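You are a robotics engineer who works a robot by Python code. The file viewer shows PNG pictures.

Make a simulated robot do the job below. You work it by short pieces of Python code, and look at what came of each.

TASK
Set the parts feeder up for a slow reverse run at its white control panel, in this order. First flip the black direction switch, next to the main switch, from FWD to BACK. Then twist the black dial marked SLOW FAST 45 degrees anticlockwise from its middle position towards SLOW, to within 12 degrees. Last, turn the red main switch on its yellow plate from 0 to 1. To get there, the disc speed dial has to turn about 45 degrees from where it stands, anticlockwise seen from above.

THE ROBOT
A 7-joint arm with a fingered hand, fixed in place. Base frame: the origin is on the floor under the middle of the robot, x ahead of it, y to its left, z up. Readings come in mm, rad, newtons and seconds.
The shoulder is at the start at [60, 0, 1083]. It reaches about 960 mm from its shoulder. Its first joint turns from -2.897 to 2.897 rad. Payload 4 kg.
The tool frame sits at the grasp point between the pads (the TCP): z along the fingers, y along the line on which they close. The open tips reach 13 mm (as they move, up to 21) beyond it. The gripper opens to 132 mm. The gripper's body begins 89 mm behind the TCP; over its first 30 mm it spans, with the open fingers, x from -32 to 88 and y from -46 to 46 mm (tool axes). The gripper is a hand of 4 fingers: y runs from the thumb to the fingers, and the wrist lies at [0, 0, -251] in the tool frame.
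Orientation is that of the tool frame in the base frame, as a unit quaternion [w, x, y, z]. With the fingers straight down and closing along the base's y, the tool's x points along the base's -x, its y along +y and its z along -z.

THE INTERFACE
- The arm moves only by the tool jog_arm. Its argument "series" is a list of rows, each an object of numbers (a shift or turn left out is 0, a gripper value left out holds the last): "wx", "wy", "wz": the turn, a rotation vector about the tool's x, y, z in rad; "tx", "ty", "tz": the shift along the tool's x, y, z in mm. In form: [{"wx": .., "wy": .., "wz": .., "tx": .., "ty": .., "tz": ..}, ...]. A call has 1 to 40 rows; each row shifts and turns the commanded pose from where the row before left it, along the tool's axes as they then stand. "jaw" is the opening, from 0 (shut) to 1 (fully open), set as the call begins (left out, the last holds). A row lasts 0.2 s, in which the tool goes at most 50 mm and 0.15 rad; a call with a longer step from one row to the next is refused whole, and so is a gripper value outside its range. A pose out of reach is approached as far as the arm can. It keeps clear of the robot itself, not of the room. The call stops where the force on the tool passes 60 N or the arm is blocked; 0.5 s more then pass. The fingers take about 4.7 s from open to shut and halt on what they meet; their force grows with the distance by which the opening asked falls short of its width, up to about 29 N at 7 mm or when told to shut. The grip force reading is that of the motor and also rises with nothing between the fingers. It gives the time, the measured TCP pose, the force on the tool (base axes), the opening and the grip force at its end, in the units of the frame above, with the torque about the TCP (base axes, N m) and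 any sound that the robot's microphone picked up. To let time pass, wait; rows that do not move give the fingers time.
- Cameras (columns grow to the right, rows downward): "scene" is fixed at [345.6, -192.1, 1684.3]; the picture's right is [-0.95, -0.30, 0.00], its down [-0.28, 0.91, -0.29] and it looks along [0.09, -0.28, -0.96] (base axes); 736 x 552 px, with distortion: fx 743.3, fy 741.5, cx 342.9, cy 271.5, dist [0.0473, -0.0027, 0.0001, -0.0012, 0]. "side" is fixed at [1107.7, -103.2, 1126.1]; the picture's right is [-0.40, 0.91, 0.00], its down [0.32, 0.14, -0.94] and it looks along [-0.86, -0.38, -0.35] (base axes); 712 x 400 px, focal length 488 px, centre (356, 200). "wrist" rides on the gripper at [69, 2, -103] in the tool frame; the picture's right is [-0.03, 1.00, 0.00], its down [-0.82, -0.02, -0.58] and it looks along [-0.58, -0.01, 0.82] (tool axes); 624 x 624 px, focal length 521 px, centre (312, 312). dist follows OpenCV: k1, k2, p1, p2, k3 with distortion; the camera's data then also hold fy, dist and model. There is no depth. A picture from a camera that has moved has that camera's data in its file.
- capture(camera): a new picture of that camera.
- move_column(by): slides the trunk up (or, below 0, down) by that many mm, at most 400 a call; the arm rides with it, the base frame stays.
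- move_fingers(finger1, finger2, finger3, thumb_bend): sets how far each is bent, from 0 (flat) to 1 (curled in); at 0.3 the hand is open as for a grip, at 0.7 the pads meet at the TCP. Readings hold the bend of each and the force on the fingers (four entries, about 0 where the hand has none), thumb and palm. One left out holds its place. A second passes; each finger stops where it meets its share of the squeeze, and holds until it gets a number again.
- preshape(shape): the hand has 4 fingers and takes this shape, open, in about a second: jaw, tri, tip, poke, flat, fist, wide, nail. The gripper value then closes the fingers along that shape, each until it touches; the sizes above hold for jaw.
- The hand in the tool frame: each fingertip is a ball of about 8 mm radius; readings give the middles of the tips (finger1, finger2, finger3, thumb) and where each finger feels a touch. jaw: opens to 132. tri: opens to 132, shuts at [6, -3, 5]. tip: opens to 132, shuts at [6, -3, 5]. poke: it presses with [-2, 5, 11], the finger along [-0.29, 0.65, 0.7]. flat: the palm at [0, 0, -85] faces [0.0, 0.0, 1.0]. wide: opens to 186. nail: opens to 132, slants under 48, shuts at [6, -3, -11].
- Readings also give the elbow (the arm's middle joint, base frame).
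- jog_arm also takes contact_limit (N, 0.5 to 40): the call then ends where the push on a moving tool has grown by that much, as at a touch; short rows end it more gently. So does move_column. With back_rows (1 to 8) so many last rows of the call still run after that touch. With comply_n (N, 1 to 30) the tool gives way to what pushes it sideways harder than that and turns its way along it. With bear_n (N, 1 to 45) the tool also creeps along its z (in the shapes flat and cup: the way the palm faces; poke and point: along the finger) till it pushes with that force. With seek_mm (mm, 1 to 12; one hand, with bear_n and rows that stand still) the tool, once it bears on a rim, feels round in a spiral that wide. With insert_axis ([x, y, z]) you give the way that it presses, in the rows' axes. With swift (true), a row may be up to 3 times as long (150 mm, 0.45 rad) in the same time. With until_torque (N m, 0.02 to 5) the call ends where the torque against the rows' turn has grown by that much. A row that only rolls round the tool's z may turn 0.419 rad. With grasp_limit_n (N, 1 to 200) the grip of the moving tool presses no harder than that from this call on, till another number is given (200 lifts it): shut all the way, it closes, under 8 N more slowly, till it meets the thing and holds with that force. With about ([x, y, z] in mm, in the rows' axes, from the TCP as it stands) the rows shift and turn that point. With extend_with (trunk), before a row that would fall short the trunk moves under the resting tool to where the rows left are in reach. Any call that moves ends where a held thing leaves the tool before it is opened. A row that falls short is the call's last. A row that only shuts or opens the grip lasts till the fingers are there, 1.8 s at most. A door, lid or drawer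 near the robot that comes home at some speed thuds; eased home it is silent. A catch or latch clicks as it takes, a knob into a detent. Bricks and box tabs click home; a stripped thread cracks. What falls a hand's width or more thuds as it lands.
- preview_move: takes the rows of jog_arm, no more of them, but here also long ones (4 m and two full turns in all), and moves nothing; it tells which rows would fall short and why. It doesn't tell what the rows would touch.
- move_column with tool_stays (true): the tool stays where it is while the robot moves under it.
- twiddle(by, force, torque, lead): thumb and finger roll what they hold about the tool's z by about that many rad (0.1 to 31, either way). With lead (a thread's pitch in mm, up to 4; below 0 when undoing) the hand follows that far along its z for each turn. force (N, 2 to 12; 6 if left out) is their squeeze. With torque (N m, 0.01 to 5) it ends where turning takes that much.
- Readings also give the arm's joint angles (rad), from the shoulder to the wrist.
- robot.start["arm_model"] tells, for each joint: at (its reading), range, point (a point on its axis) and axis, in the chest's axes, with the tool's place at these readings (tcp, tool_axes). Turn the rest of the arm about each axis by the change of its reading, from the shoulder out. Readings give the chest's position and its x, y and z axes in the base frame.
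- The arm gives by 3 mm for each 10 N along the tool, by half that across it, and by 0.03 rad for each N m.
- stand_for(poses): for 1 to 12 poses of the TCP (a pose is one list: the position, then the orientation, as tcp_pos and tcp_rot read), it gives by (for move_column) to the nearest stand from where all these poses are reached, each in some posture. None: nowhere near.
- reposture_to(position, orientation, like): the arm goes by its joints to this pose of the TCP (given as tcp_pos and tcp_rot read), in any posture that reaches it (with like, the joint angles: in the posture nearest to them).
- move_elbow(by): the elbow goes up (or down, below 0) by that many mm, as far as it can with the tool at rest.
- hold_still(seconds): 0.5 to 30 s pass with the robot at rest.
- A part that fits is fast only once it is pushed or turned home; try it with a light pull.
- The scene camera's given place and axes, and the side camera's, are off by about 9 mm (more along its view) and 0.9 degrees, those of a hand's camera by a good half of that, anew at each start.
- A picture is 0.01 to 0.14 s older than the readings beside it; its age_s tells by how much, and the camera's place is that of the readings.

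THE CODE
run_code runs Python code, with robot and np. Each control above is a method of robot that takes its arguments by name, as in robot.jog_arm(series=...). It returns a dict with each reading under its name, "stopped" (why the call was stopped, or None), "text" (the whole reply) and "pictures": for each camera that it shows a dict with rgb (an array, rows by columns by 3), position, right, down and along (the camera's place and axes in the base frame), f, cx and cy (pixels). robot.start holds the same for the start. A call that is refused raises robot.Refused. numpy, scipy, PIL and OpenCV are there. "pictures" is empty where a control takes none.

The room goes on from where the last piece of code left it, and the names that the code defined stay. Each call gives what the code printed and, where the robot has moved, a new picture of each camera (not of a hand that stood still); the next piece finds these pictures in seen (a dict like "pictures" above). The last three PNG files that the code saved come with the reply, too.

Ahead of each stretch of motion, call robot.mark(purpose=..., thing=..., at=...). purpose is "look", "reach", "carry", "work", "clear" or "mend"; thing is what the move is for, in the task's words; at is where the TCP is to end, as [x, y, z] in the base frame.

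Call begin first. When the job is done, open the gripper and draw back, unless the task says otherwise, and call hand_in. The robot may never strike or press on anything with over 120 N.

Request:
begin()

```text
The code runs in /workdir/runs/start0.
clock: 0.0
tcp_pos: [99.2, -323.6, 991.7]
tcp_rot: [0.0, -0.001, 1.0, 0.0]
contact_force: [0.0, 0.5, -0.9]
torque: [-0.02, 0.0, 0.0]
grip_width: 132.0
grip_force: 0.0
shape: jaw
bend: [0.3, 0.3, 0.3, 0.3]
finger forces: [0.0, 0.0, 0.1, 0.0, 0.0, 0.0]
fingertips: [[17.7, 74.1, 5.2], [-18.1, 73.5, 5.0], [-17.7, -73.3, 4.8], [17.4, -74.4, 5.0]]
joint angles: [-0.4, -0.559, -1.543, 2.278, -0.679, 1.0, -2.299]
elbow: [-107.6, -112.3, 1398.1]
trunk travel left (down, up): [-528.0, 62.0]
chest position: [-0.1, 1.0, 1083.5]
chest axes: [[1.0, 0.0002, 0.0], [-0.0002, 1.0, 0.0], [0.0, 0.0, 1.0]]
at 0 s; pictures: scene, wrist, side
```

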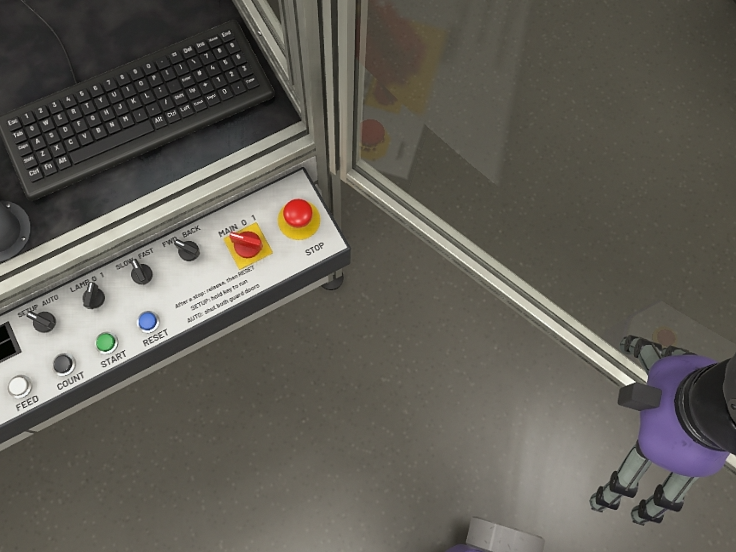

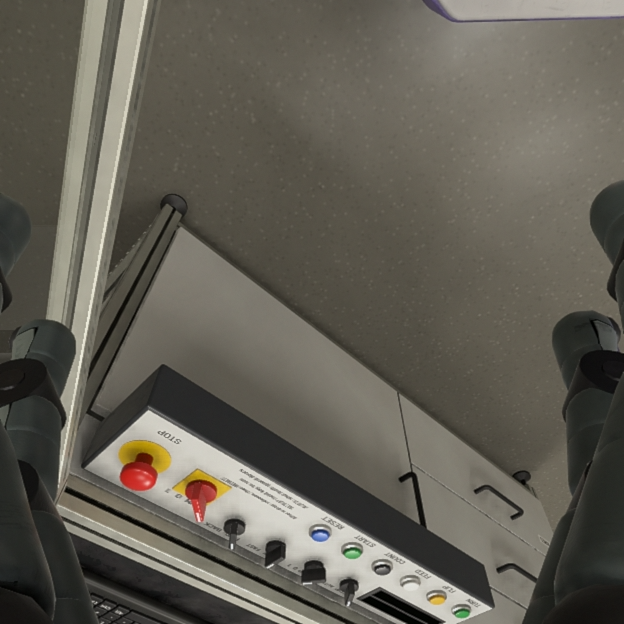

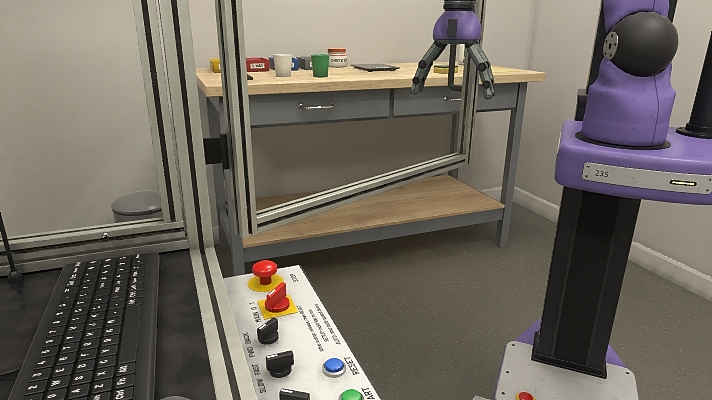

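```python
from PIL import Image
import cv2
S=robot.start
print({k:v for k,v in S.items() if k not in('pictures','text')})
for n,p in S['pictures'].items():
    print(n,{k:v for k,v in p.items() if k!='rgb'})
def crop(p,box,s,name):
    im=Image.fromarray(p['rgb']).crop(box); im=im.resize((im.width*s,im.height*s),Image.BICUBIC); im.save(name)
P=S['pictures']
crop(P['scene'],(70,180,340,340),5,'a.png')
crop(P['side'],(220,240,400,400),6,'b.png')
crop(P['wrist'],(100,420,380,620),5,'c.png')
```

```text
{'stopped': None, 'clock': 0.0, 'tcp_pos': [99.2, -323.6, 991.7], 'tcp_rot': [0.0, -0.001, 1.0, 0.0], 'contact_force': [0.0, 0.5, -0.9], 'torque': [-0.02, 0.0, 0.0], 'grip_width': 132.0, 'grip_force': 0.0, 'shape': 'jaw', 'bend': [0.3, 0.3, 0.3, 0.3], 'finger forces': [0.0, 0.0, 0.1, 0.0, 0.0, 0.0], 'fingertips': [[17.7, 74.1, 5.2], [-18.1, 73.5, 5.0], [-17.7, -73.3, 4.8], [17.4, -74.4, 5.0]], 'joint angles': [-0.4, -0.559, -1.543, 2.278, -0.679, 1.0, -2.299], 'elbow': [-107.6, -112.3, 1398.1], 'trunk travel left (down, up)': [-528.0, 62.0], 'chest position': [-0.1, 1.0, 1083.5], 'chest axes': [[1.0, 0.0002, 0.0], [-0.0002, 1.0, 0.0], [0.0, 0.0, 1.0]], 'arm_model': {'at': [-0.4002, -0.55781, -1.54374, 2.27713, -0.67981, 1.0006, -2.29825], 'range': [[-2.86234, 2.86234], [-1.46608, 2.05949], [-2.56563, 2.56563], [0.03491, 2.56563], [-2.86234, 2.86234], [-2.00713, 2.00713], [-3.00197, 3.00197]], 'point': [[60.0, 0.0, -165.4], [60.0, 0.0, 0.2], [5.9, -22.8, 94.3], [-104.8, -110.4, 314.3], [-42.3, -197.7, 281.8], [99.0, -323.4, 160.6], [99.0, -323.5, 90.6]], 'axis': [[0.0, 0.0, -1.0], [-0.3896, 0.921, 0.0], [-0.4876, -0.2062, 0.8484], [0.7705, 0.3554, 0.5292], [0.6288, -0.5598, -0.5397], [0.6649, 0.7469, -0.0001], [0.0001, -0.0002, -1.0]], 'slides': [False, False, False, False, False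, False, False], 'tcp': [99.0, -323.5, -90.8], 'tool_axes': [[-1.0, -0.0001, -0.0001], [-0.0001, 1.0, -0.0002], [0.0001, -0.0002, -1.0]]}}
scene {'position': array([ 345.6, -192.1, 1684.3]), 'right': array([-0.9546, -0.2979,  0.    ]), 'down': array([-0.2849,  0.913 , -0.292 ]), 'along': array([ 0.087 , -0.2788, -0.9564]), 'f': 743.3, 'cx': 342.9, 'cy': 271.5, 'fy': 741.5, 'dist': array([ 0.0473, -0.0027,  0.0001, -0.0012,  0.    ]), 'model': 'radial', 'age_s': 0.048}
wrist {'position': array([  31.4, -321.5, 1093.9]), 'right': array([ 2.490e-02,  9.997e-01, -3.000e-04]), 'down': array([ 0.8154, -0.0202,  0.5784]), 'along': array([ 0.5782, -0.0147, -0.8157]), 'f': 521.1, 'cx': 312.0, 'cy': 312.0, 'age_s': 0.022}
side {'position': array([1107.7, -103.2, 1126.1]), 'right': array([-0.4038,  0.9148,  0.    ]), 'down': array([ 0.3169,  0.1399, -0.9381]), 'along': array([-0.8582, -0.3788, -0.3465]), 'f': 488.3, 'cx': 356.0, 'cy': 200.0, 'age_s': 0.042}
at 0 s; pictures: a.png, b.png, c.png
```

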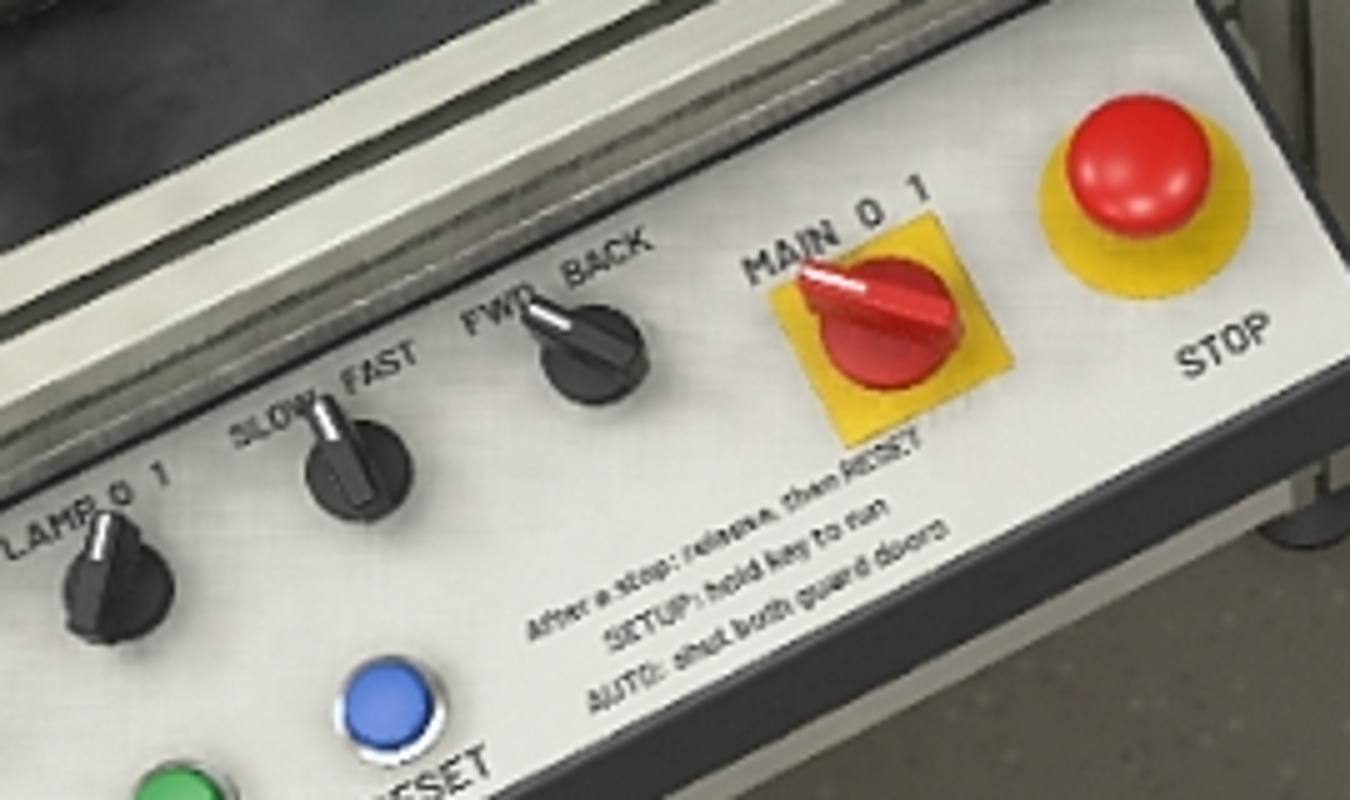

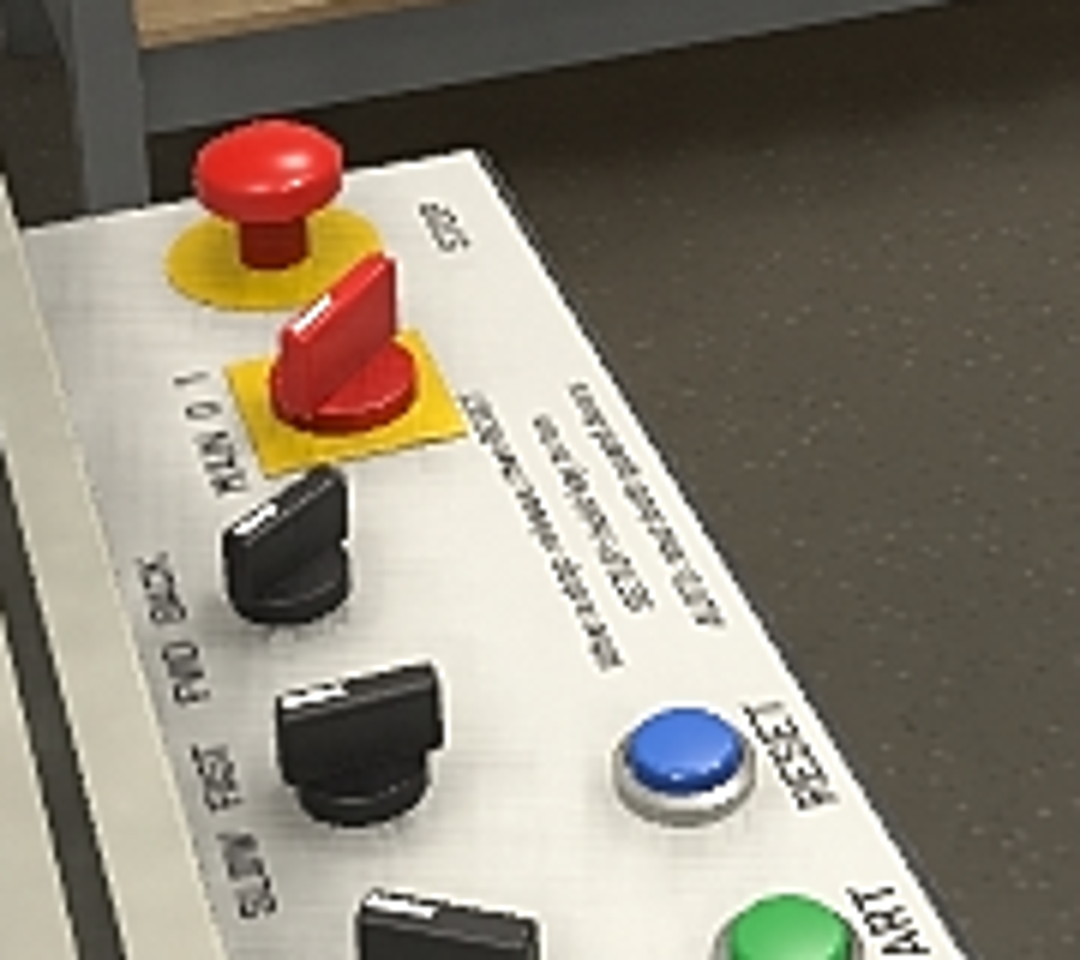

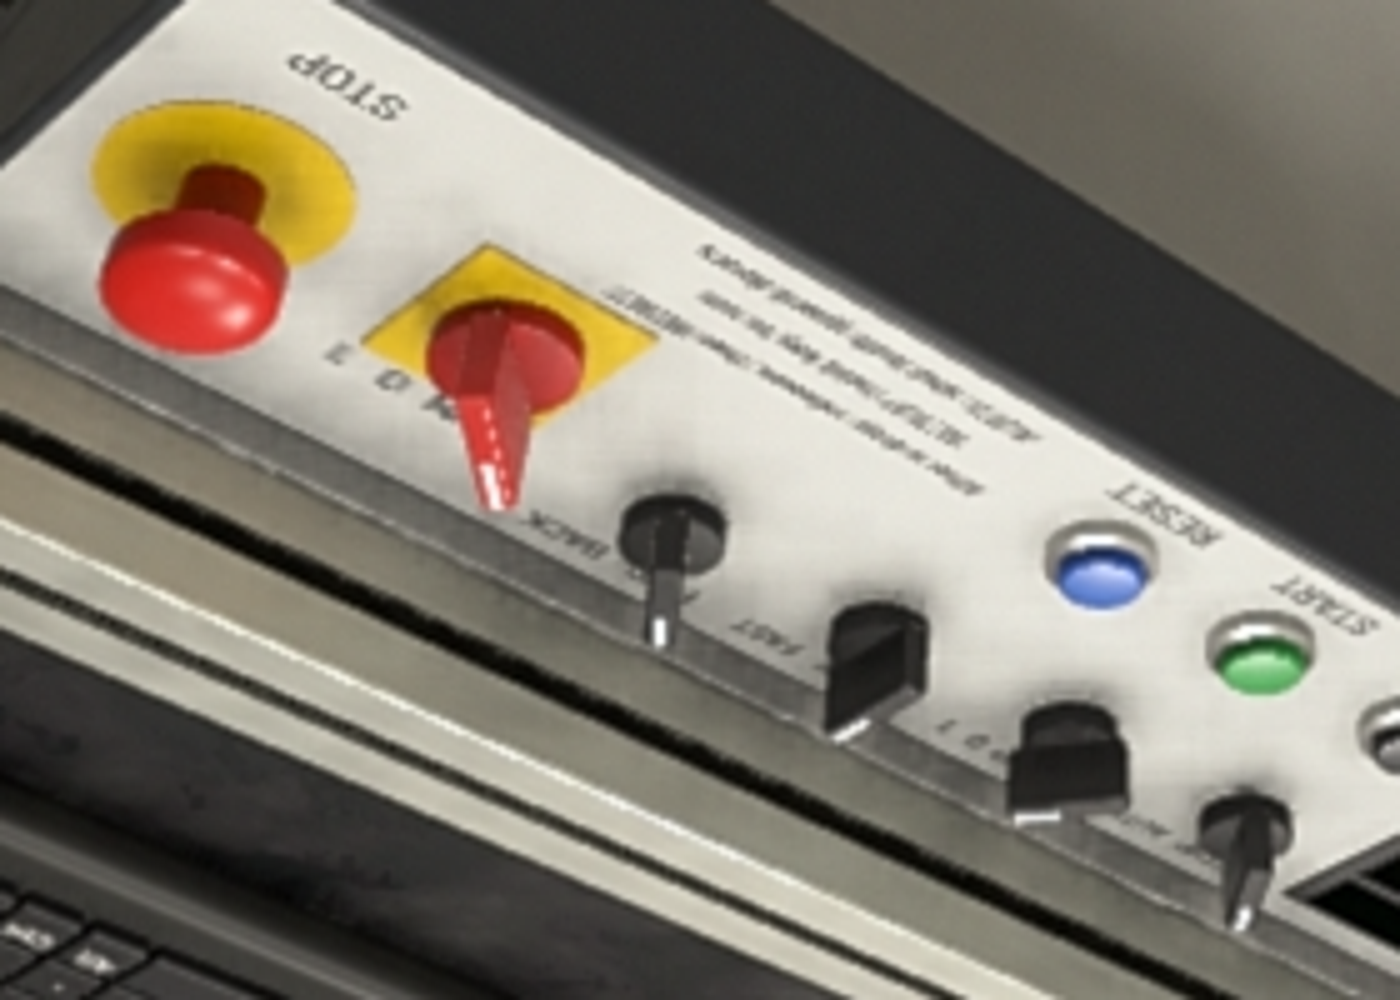

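```python
from scipy.spatial.transform import Rotation as Rot
from scipy.optimize import least_squares
np.set_printoptions(precision=3,suppress=True,linewidth=160)
def KD(p):
    K=np.array([[p['f'],0,p['cx']],[0,p.get('fy',p['f']),p['cy']],[0,0,1.]]); return K,np.array(p.get('dist',np.zeros(5)),float)
def RC(p): return np.array([p['right'],p['down'],p['along']],float)
def ray(p,uv):
    K,D=KD(p); n=cv2.undistortPoints(np.array([[uv]],float),K,D)[0,0]
    d=RC(p).T@np.array([n[0],n[1],1]); return np.array(p['position'],float),d/np.linalg.norm(d)
def proj(p,X):
    K,D=KD(p); X=np.atleast_2d(np.array(X,float)); c=(X-p['position'])@RC(p).T
    return cv2.projectPoints(c,np.zeros(3),np.zeros(3),K,D)[0][:,0]
def tri(obs):
    A=np.zeros((3,3));b=np.zeros(3)
    for p,uv in obs:
        o,d=ray(p,uv);M=np.eye(3)-np.outer(d,d);A+=M;b+=M@o
    X=np.linalg.solve(A,b); return X,[np.round(proj(p,X)[0]-uv,1) for p,uv in obs]
def onz(p,uv,z):
    o,d=ray(p,uv); return o+d*(z-o[2])/d[2]
a=lambda x,y:(70+x/5,180+y/5); b=lambda x,y:(220+x/6,240+y/6); c=lambda x,y:(100+x/5,420+y/5)
F={'yBL':dict(scene=a(768,290),side=b(265,475)),
'yBR':dict(scene=a(932,211),side=b(224,366),wrist=c(362,345)),
'yFR':dict(scene=a(1014,366),side=b(417,330),wrist=c(487,243)),
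'yFL':dict(scene=a(848,448),side=b(467,433),wrist=c(660,340)),
'corner':dict(scene=(350,248),side=b(472,151),wrist=(148,407)),
'blue':dict(scene=a(386,706),side=b(686,745),wrist=c(1102,582)),
'green':dict(scene=(106,342),side=b(790,935),wrist=c(1262,668)),
'stop':dict(scene=a(1138,160),side=b(268,160),wrist=c(193,292)),
'mainmark':dict(scene=a(833,277),side=b(312,312),wrist=c(492,485)),
'dirmark':dict(scene=a(551,315),side=b(256,519),wrist=c(659,632)),
'spdmark':dict(scene=a(326,418),side=b(314,694),wrist=c(848,730)),
'lampmark':dict(scene=a(102,537),side=b(402,906),wrist=c(1037,817)),
}
for k,v in F.items():
    print(k,*tri([(P[n],uv) for n,uv in v.items()]))
Image.fromarray(P['scene']['rgb']).resize((1472,1104),Image.BICUBIC).save('a.png')
Image.fromarray(P['side']['rgb']).resize((1424,800),Image.BICUBIC).save('b.png')
Image.fromarray(P['wrist']['rgb']).resize((1248,1248),Image.BICUBIC).save('c.png')
```

```text
yBL [ 605.124 -471.615  715.841] [array([ 0., -0.]), array([0., 0.])]
yBR [ 567.201 -507.447  710.225] [array([2.2, 1.7]), array([1.4, 3.1]), array([-4.1,  5.2])]
yFR [ 530.499 -471.467  709.535] [array([2.5, 1.6]), array([1.4, 3. ]), array([-3.9,  5.2])]
yFL [ 566.619 -435.248  709.549] [array([2.1, 1.7]), array([1.5, 2.7]), array([-3.6,  4.5])]
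corner [ 431.904 -510.937  706.464] [array([2. , 1.8]), array([1.8, 2.8]), array([-5.8,  5.6])]
blue [ 657.669 -329.642  716.951] [array([2.1, 1.4]), array([1.4, 2.5]), array([-2.5,  3.4])]
green [ 698.602 -287.517  716.827] [array([2. , 1.5]), array([1.4, 2.5]), array([-2.3,  3. ])]
stop [ 511.61  -529.086  737.638] [array([2.7, 2. ]), array([1.3, 3.4]), array([-4.9,  6.6])]
mainmark [ 578.609 -471.618  741.143] [array([2.7, 1.8]), array([1.1, 3.3]), array([-3.6,  5.7])]
dirmark [ 649.399 -440.881  735.144] [array([2.3, 1.4]), array([1.2, 3.1]), array([-2.8,  4.5])]
spdmark [ 695.639 -396.068  735.257] [array([2.5, 1.3]), array([1. , 3.1]), array([-2.1,  4.1])]
lampmark [ 739.762 -348.079  734.981] [array([2.2, 1.1]), array([1.3, 2.9]), array([-1.9,  3.4])]
at 0 s; pictures: a.png, b.png, c.png
```

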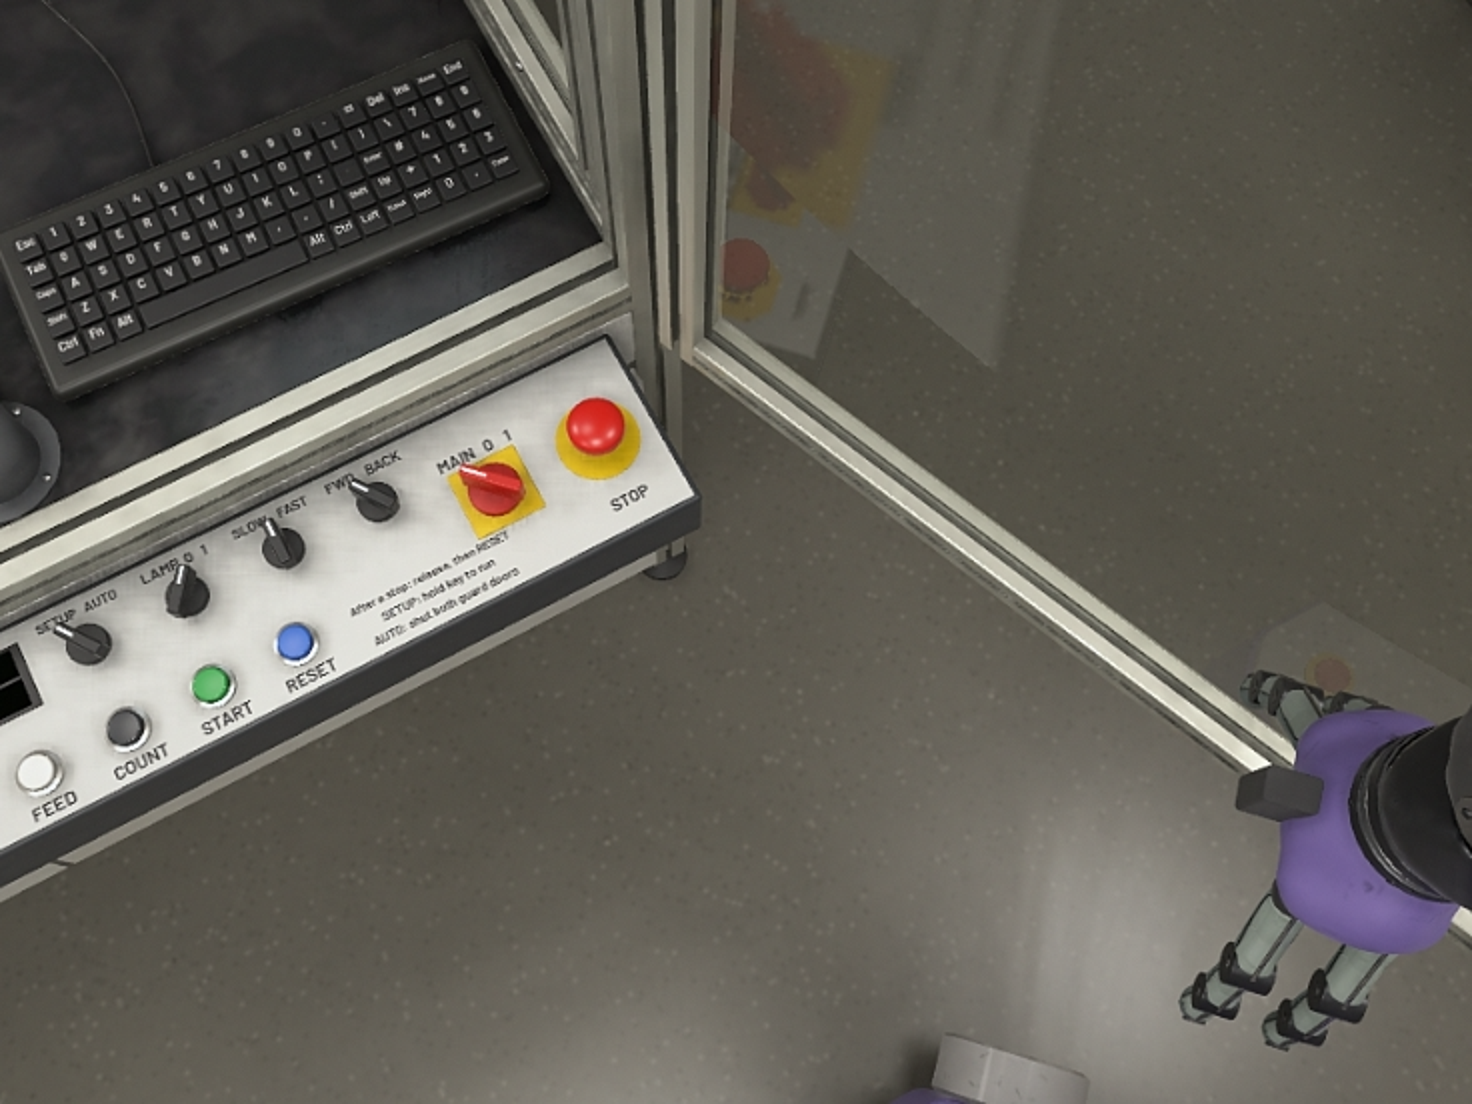

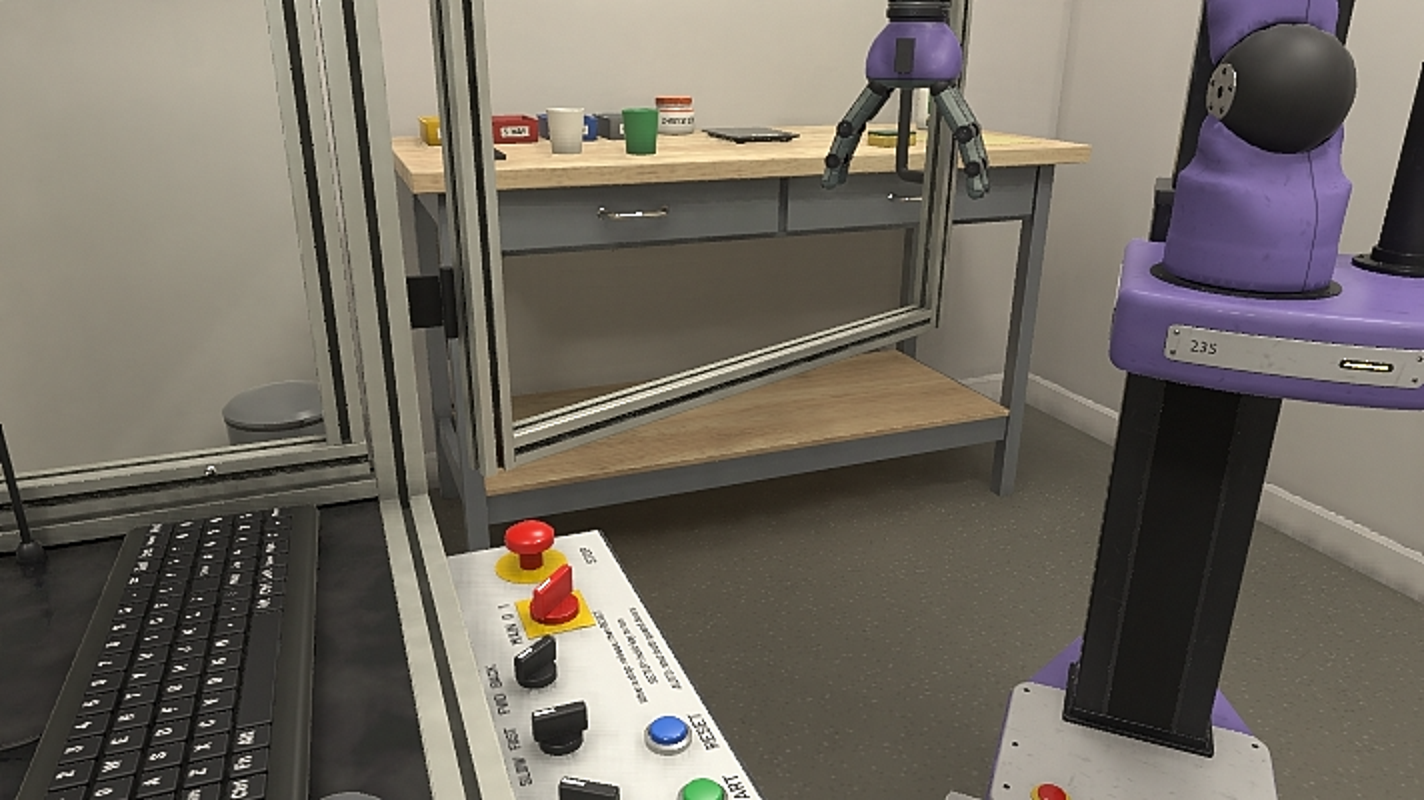

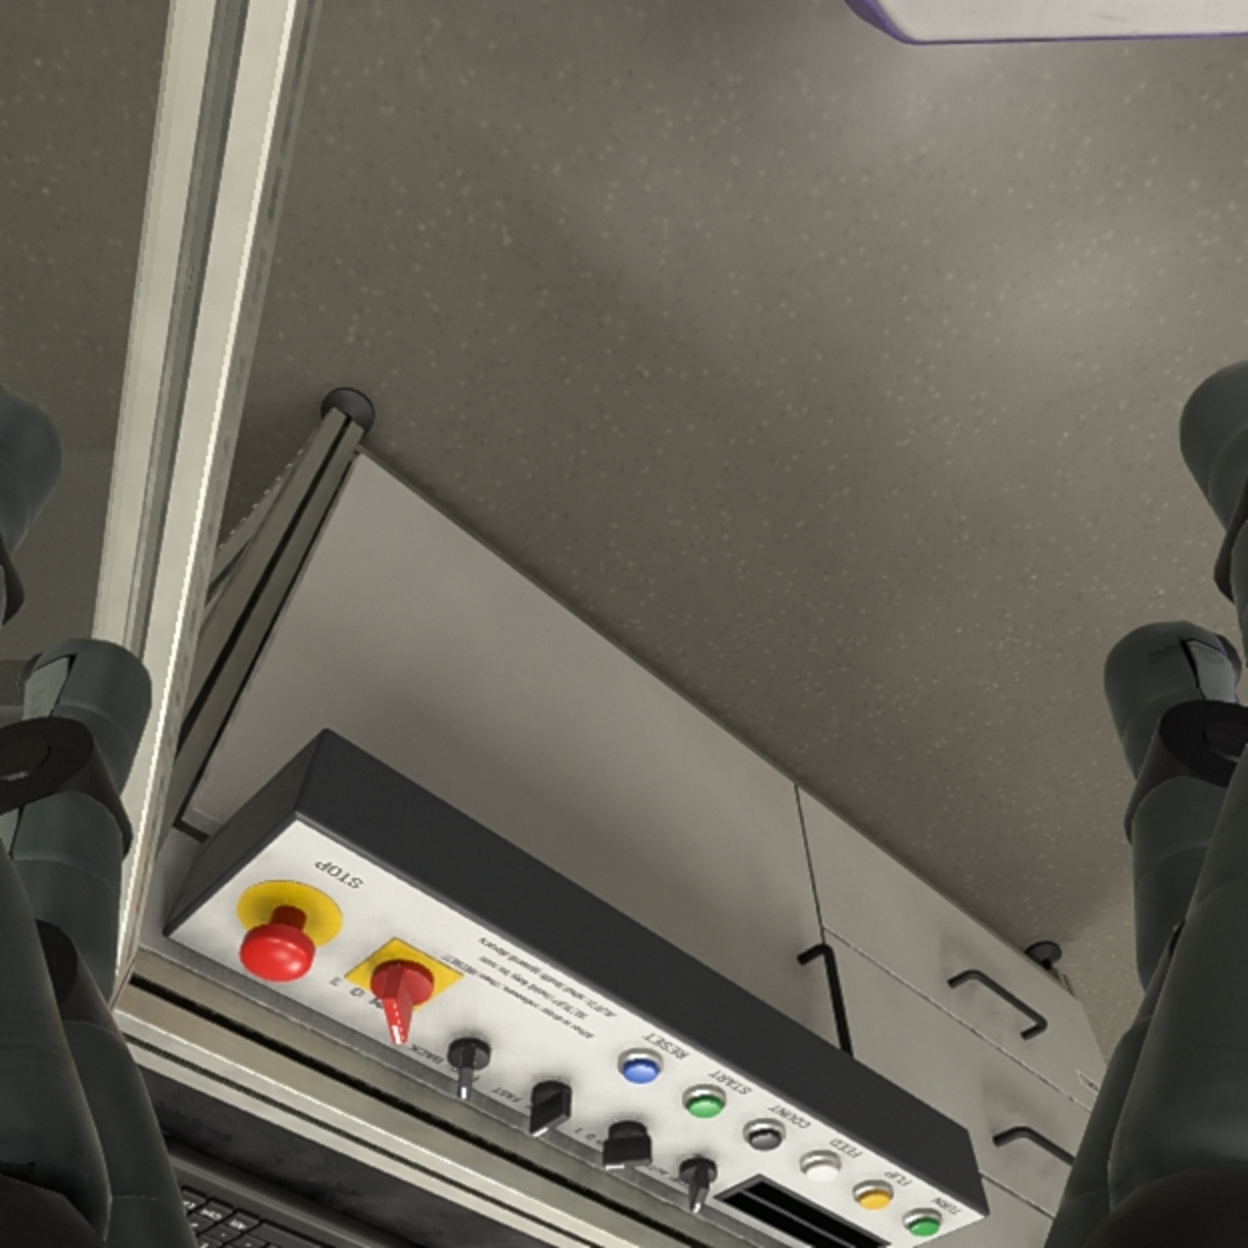

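```python
crop(P['scene'],(260,100,380,220),9,'a.png')
crop(P['side'],(160,200,290,310),9,'b.png')
crop(P['wrist'],(40,420,170,550),8,'c.png')
for nm,pts,z in [('spd side',[b(278,697),b(436,668)],735.3),('dir side',[b(228,537),b(336,468)],735.2),('main side',[b(288,330),b(385,256)],741)]:
    q=[onz(P['side'],uv,z-4) for uv in pts]; d=q[0]-q[1]; print(nm,q,np.linalg.norm(d),np.degrees(np.arctan2(d[1],d[0])))
```

```text
spd side [array([ 690.807, -409.774,  731.3  ]), array([ 669.297, -384.534,  731.3  ])] 33.16191356630596 -49.56160548197689
dir side [array([ 647.905, -451.667,  731.2  ]), array([ 614.786, -444.136,  731.2  ])] 33.96467072125659 -12.811094386971273
main side [array([ 575.345, -483.058,  737.   ]), array([ 533.926, -480.269,  737.   ])] 41.51357303834219 -3.8524420093113108
at 0 s; pictures: a.png, b.png, c.png
```

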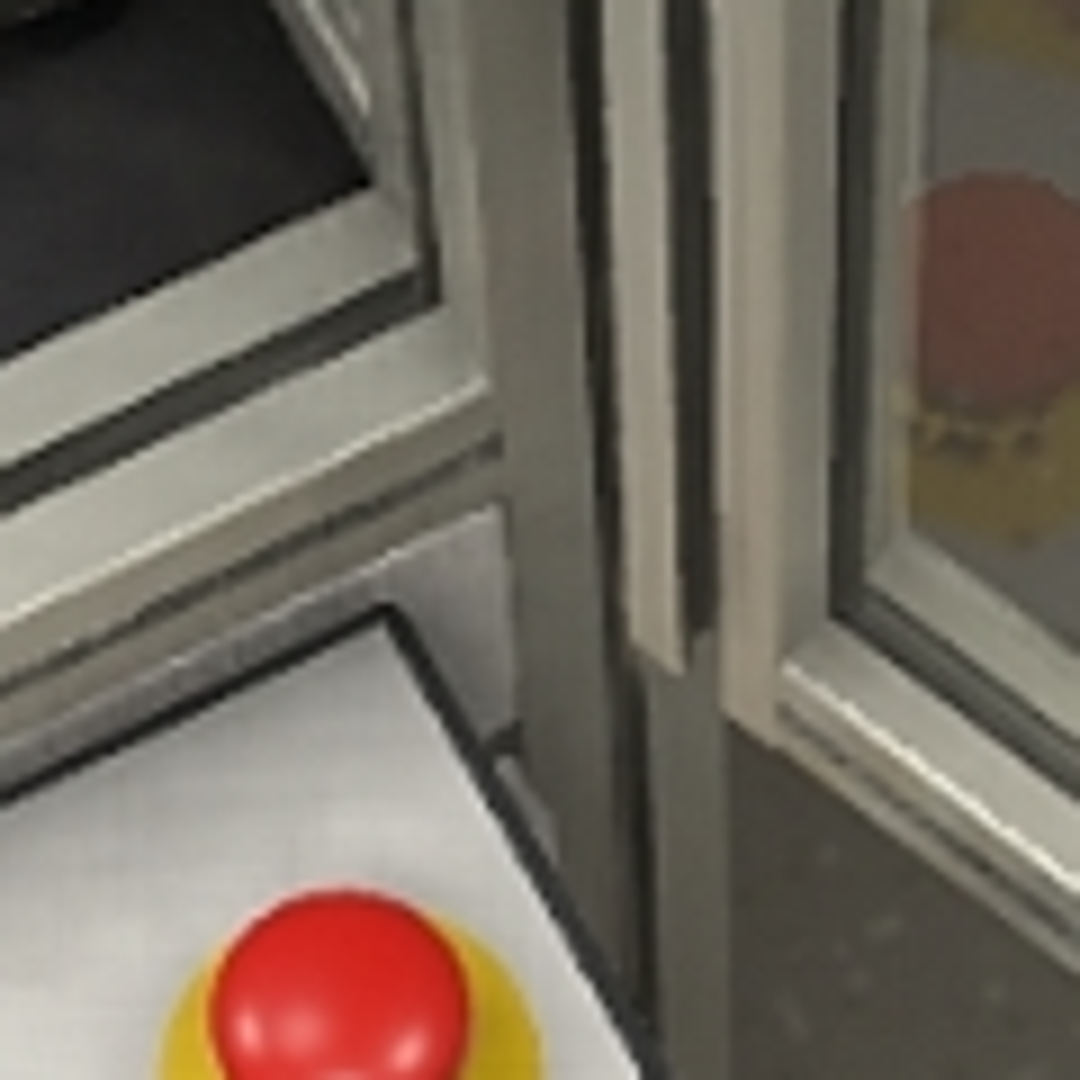

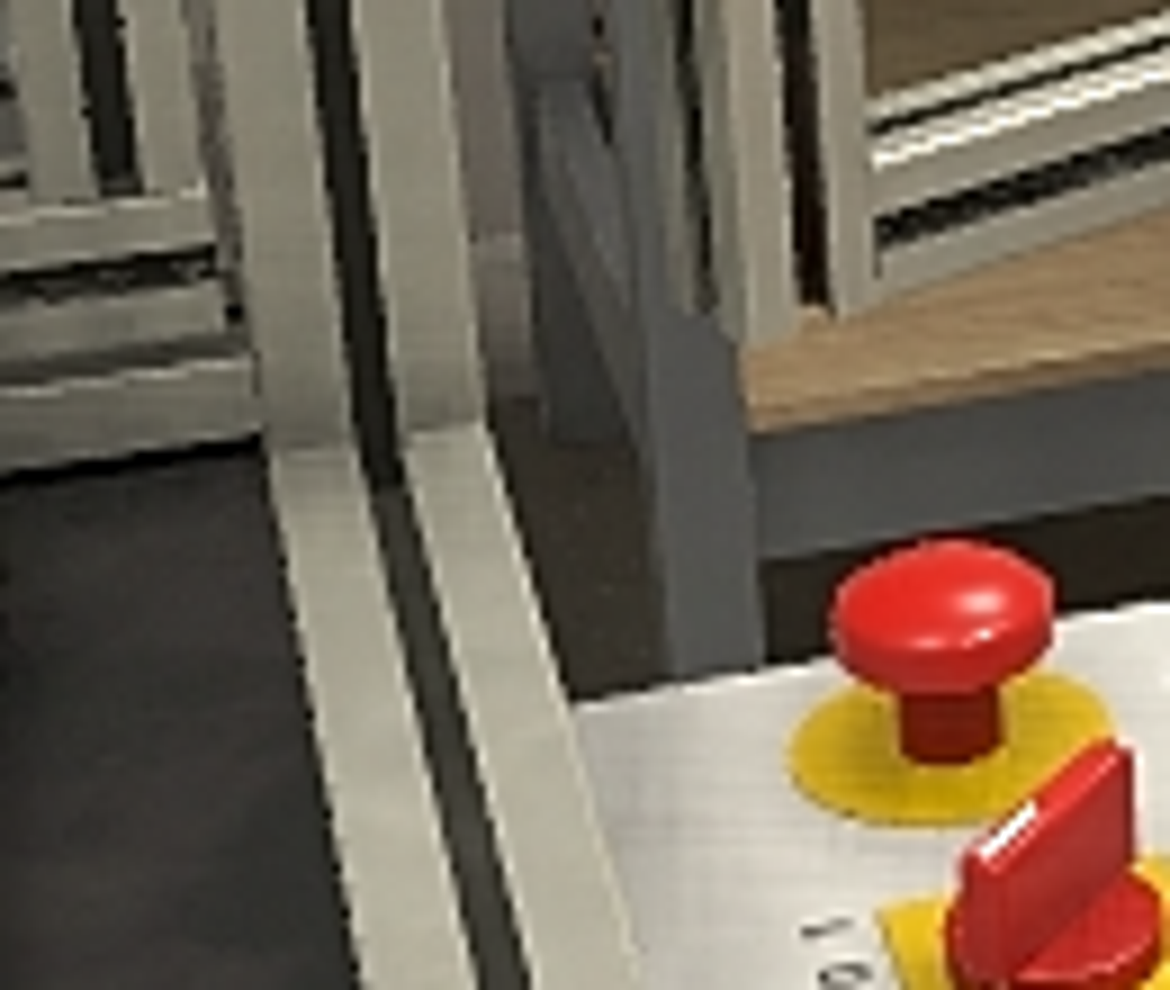

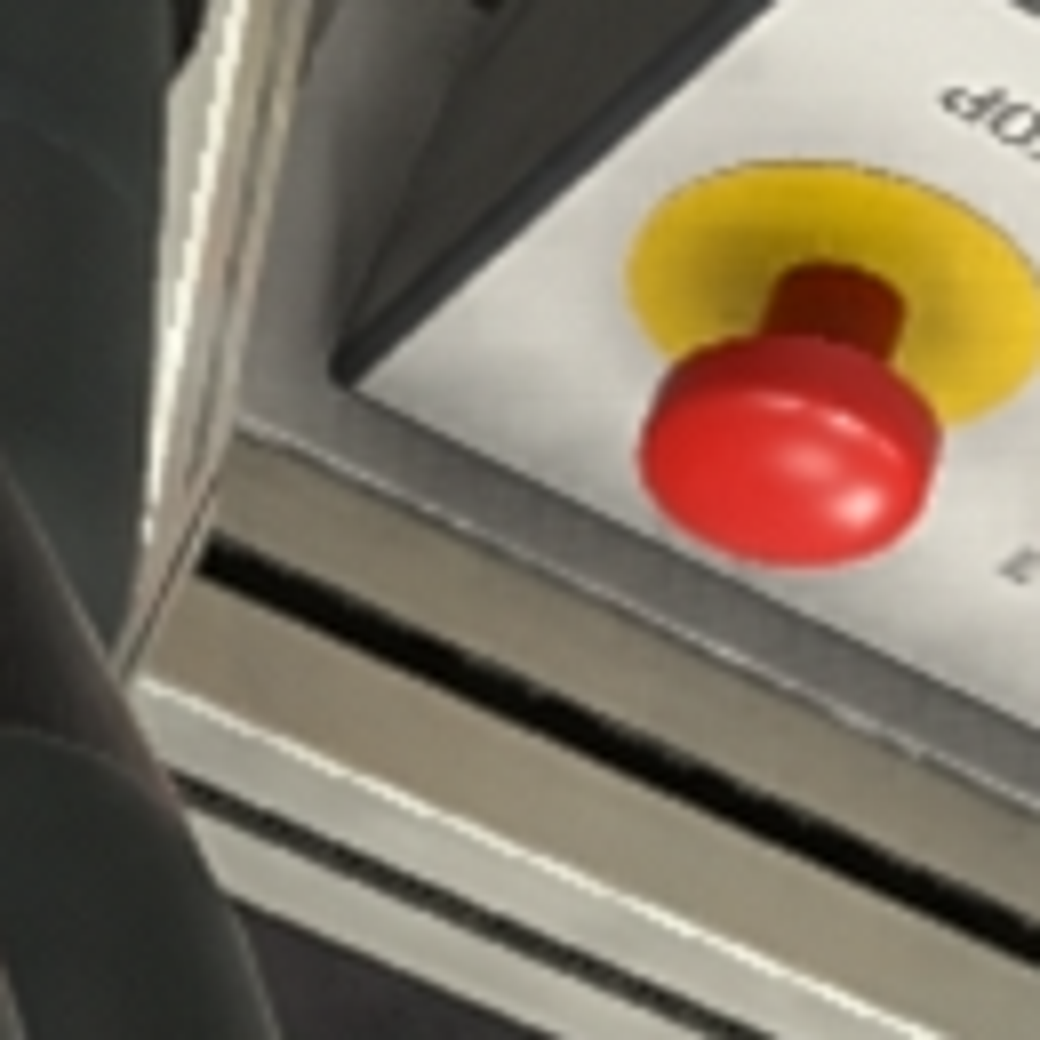

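```python
a2=lambda x,y:(260+x/9,100+y/9); b2=lambda x,y:(160+x/9,200+y/9); c2=lambda x,y:(40+x/8,420+y/8)
F['sillF']=dict(scene=a2(487,380),side=b2(486,422))
F['sillB']=dict(scene=a2(374,183),side=b2(268,455))
F['pBR']=dict(scene=a2(384,620),wrist=c2(355,388))
F['doorIn']=dict(scene=a2(785,665),side=b2(873,160))
F['doorBot']=dict(scene=a2(778,748),side=b2(880,300))
F['corner']=dict(scene=(346.5,246.5),side=b(472,151),wrist=(148.5,409.5))
back=np.array([1,-1,0])/2**.5; right=np.array([-1,-1,0])/2**.5
def adj(p,v):
    q=dict(p); R=RC(p); R2=Rot.from_rotvec(v[3:]).as_matrix()@R
    q['right'],q['down'],q['along']=R2; q['position']=np.array(p['position'])+R.T@v[:3]; return q
names=list(F); X0=np.array([tri([(P[n],uv) for n,uv in F[k].items()])[0] for k in names])
cams=['scene','side','wrist']
def res(x):
    C={n:adj(P[n],x[6*i:6*i+6]) for i,n in enumerate(cams)}; X=x[18:].reshape(-1,3); r=[]
    for k,Xk in zip(names,X):
        for n,uv in F[k].items(): r+=list((proj(C[n],Xk)[0]-uv)/0.6)
    for i,s in enumerate([1,1,.55]):
        r+=list(x[6*i:6*i+3]/(s*np.array([5,5,8])))+list(x[6*i+3:6*i+6]/(s*0.009))
    zs=X[[names.index(k) for k in('yBL','yBR','yFR','yFL','corner','pBR')],2]; r+=list((zs-zs.mean())/0.5)
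    zs=X[[names.index(k) for k in('dirmark','spdmark','lampmark')],2]; r+=list((zs-zs.mean())/0.3)
    return np.array(r)
so=least_squares(res,np.r_[np.zeros(18),X0.ravel()],x_scale='jac')
print(so.cost,so.x[:18].reshape(3,6))
XX=dict(zip(names,so.x[18:].reshape(-1,3))); M=np.mean([XX[k] for k in('yBL','yBR','yFR','yFL')],0); print('main',M)
for k,v in XX.items(): print(k,v,'r,b,h',np.round([(v-M)@right,(v-M)@back,v[2]-M[2]],1))
C={n:adj(P[n],so.x[6*i:6*i+6]) for i,n in enumerate(cams)}
print('door',onz(C['scene'],(620,385),XX['doorIn'][2]),onz(C['side'],(462,157),XX['doorIn'][2]))
def Ryaw(deg): return Rot.from_euler('z',deg,degrees=True)*Rot.from_matrix(np.diag([-1.,1,-1]))
def q_of(R): q=R.as_quat(); return [float(q[3]),*map(float,q[:3])]
def R_of(q): return Rot.from_quat([*q[1:],q[0]])
print(robot.stand_for(poses=[[*p,*q_of(Ryaw(y))] for p,y in [([640,-438,735],-15),([640,-438,735],-75),([689,-389,735],-45),([689,-389,735],0),([567,-471,740],0),([567,-471,740],-90)]])['text'])
```

```text
8.410991870853444 [[ 1.684  1.943 -1.832  0.008 -0.004 -0.009]
 [ 0.081  3.234  1.779  0.006 -0.008  0.004]
 [-0.511  1.014 -1.157 -0.003  0.001  0.006]]
main [ 563.643 -467.667  704.745]
yBL [ 599.557 -468.118  704.577] r,b,h [-25.1  25.7  -0.2]
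yBR [ 563.925 -503.668  704.97 ] r,b,h [25.3 25.7  0.2]
yFR [ 527.314 -467.521  704.707] r,b,h [ 25.6 -25.8  -0. ]
yFL [ 563.777 -431.36   704.725] r,b,h [-25.8 -25.6  -0. ]
corner [ 431.53  -505.801  704.169] r,b,h [120.4 -66.5  -0.6]
blue [ 655.737 -325.912  712.313] r,b,h [-165.4  -35.1    7.6]
green [ 697.036 -283.829  712.229] r,b,h [-224.3  -35.7    7.5]
stop [ 507.848 -524.963  732.971] r,b,h [80.   1.1 28.2]
mainmark [ 575.343 -467.863  736.509] r,b,h [-8.1  8.4 31.8]
dirmark [ 646.49  -437.322  730.633] r,b,h [-80.   37.1  25.9]
spdmark [ 693.139 -392.644  730.659] r,b,h [-144.6   38.5   25.9]
lampmark [ 737.704 -344.723  730.607] r,b,h [-210.    36.1   25.9]
sillF [ 513.869 -622.385  753.126] r,b,h [144.6  74.2  48.4]
sillB [ 540.939 -650.109  752.454] r,b,h [145.1 113.   47.7]
pBR [ 525.941 -600.182  704.563] r,b,h [120.4  67.   -0.2]
doorIn [ 452.078 -573.977  791.508] r,b,h [154.1  -3.7  86.8]
doorBot [ 452.905 -573.673  761.935] r,b,h [153.3  -3.3  57.2]
door [  61.611 -404.909  791.508] [ -94.075 -330.289  791.508]
by: None
at 0 s; pictures: scene, wrist, side
```

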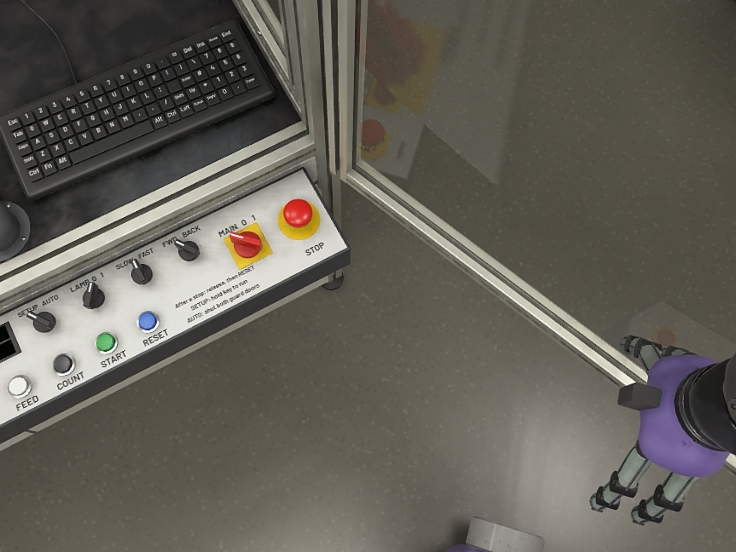

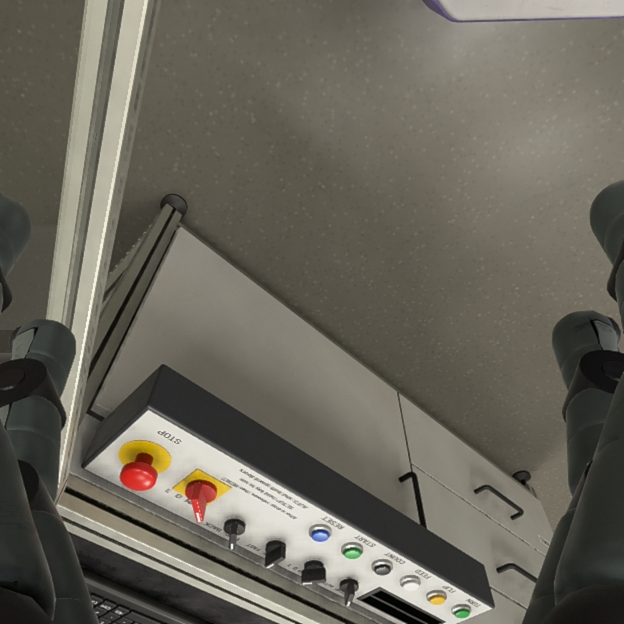

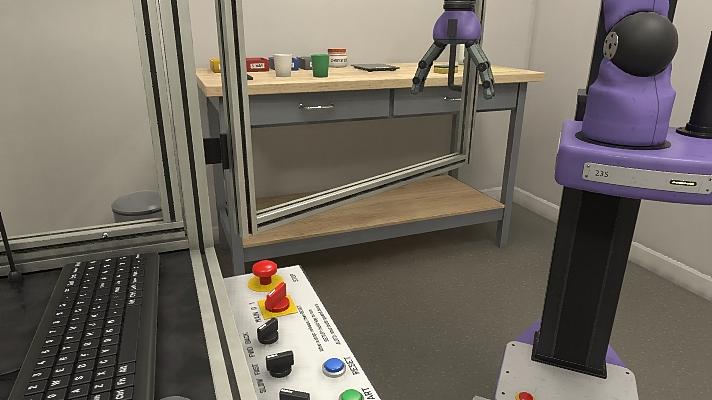

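```python
def Rt(yaw,lean): return Rot.from_euler('z',yaw,degrees=True)*Rot.from_euler('y',-lean,degrees=True)*Rot.from_matrix(np.diag([-1.,1,-1]))
print(Rt(0,15).as_matrix())
def rows_of(p,R,poses):
    rows=[]
    for p2,R2 in poses:
        t=R.inv().apply(np.array(p2)-p); w=(R.inv()*R2).as_rotvec()
        rows.append(dict(zip(('tx','ty','tz','wx','wy','wz'),map(float,[*t,*w])))); p,R=np.array(p2,float),R2
    return rows
Kd=np.array([637.3,-434.9,727.]);Ks=np.array([686.4,-385.9,727.]);Km=np.array([563.6,-467.7,732.])
p0=np.array(S['tcp_pos']);R0=R_of(S['tcp_rot']);up=np.array([0,0,1.])
for L in (11,13,15,17):
    ps=[(Kd+70*up,Rt(-15,L)),(Kd,Rt(-15,L)),(Kd,Rt(-45,L)),(Kd,Rt(-78,L)),(Kd+40*up,Rt(-75,L)),(Ks+40*up,Rt(-45,L)),(Ks,Rt(-45,L)),(Ks,Rt(3,L)),(Ks+45*up,Rt(0,L)),(Km+45*up,Rt(0,L)),(Km,Rt(0,L)),(Km,Rt(-45,L)),(Km,Rt(-93,L))]
    r=robot.preview_move(series=rows_of(p0,R0,ps)); print(L,r['text'])
    print(robot.stand_for(poses=[[*map(float,p),*q_of(R)] for p,R in ps[:12]])['text'])
AM=S['arm_model']
def fk(q):
    R=np.eye(3);t=np.zeros(3);pts=[]
    for i in range(7):
        pt=np.array(AM['point'][i]);ax=np.array(AM['axis'][i]);pts.append(R@pt+t)
        Ri=Rot.from_rotvec(ax/np.linalg.norm(ax)*(q[i]-AM['at'][i])).as_matrix()
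        t=R@(pt-Ri@pt)+t;R=R@Ri
    return np.array(pts),R@np.array(AM['tcp'])+t
for q4 in (0.035,0.2,0.3,0.4,0.5,0.6,0.8):
    q=list(AM['at']);q[3]=q4;pts,_=fk(q);print(q4,np.linalg.norm(pts[5]-pts[1]))
```

```text
[[-0.966  0.     0.259]
 [ 0.     1.     0.   ]
 [-0.259  0.    -0.966]]
11 would fall short: row 4, 7, 8 (row 4: joint 2, 3 at its end (1 is at the shoulder); short by 2.0 mm and 0.279 rad; another posture of the arm reaches the last pose; with extend_with the robot looks for a place from which the rows are in reach)
fingertips at the last pose, as now bent (base frame): [[638.0, -456.0, 724.0], [636.0, -491.0, 731.0], [488.0, -483.0, 731.0], [490.0, -448.0, 724.0]]
by: None
13 would fall short: row 4, 7, 8 (row 4: joint 2, 3 at its end (1 is at the shoulder); short by 2.0 mm and 0.105 rad; another posture of the arm reaches the last pose; with extend_with the robot looks for a place from which the rows are in reach)
fingertips at the last pose, as now bent (base frame): [[638.0, -456.0, 724.0], [636.0, -491.0, 732.0], [488.0, -483.0, 732.0], [490.0, -448.0, 724.0]]
by: None
15 would fall short: row 8 (row 8: joint 2, 3 at its end (1 is at the shoulder); short by 2.0 mm and 0.209 rad; another posture of the arm reaches the last pose; with extend_with the robot looks for a place from which the rows are in reach)
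fingertips at the last pose, as now bent (base frame): [[638.0, -457.0, 723.0], [636.0, -491.0, 733.0], [488.0, -483.0, 733.0], [490.0, -449.0, 723.0]]
by: None
17 would fall short: row 8 (row 8: joint 2, 3 at its end (1 is at the shoulder); short by 1.0 mm and 0.052 rad; another posture of the arm reaches the last pose; with extend_with the robot looks for a place from which the rows are in reach)
fingertips at the last pose, as now bent (base frame): [[638.0, -457.0, 723.0], [636.0, -491.0, 733.0], [488.0, -483.0, 733.0], [490.0, -449.0, 723.0]]
by: None
0.035 701.1301943716015
0.2 703.9299215166238
0.3 703.3033229113981
0.4 700.924260928672
0.5 696.7987375428509
0.6 690.9371625692839
0.8 674.0693873149615
at 0 s; pictures: scene, wrist, side
```

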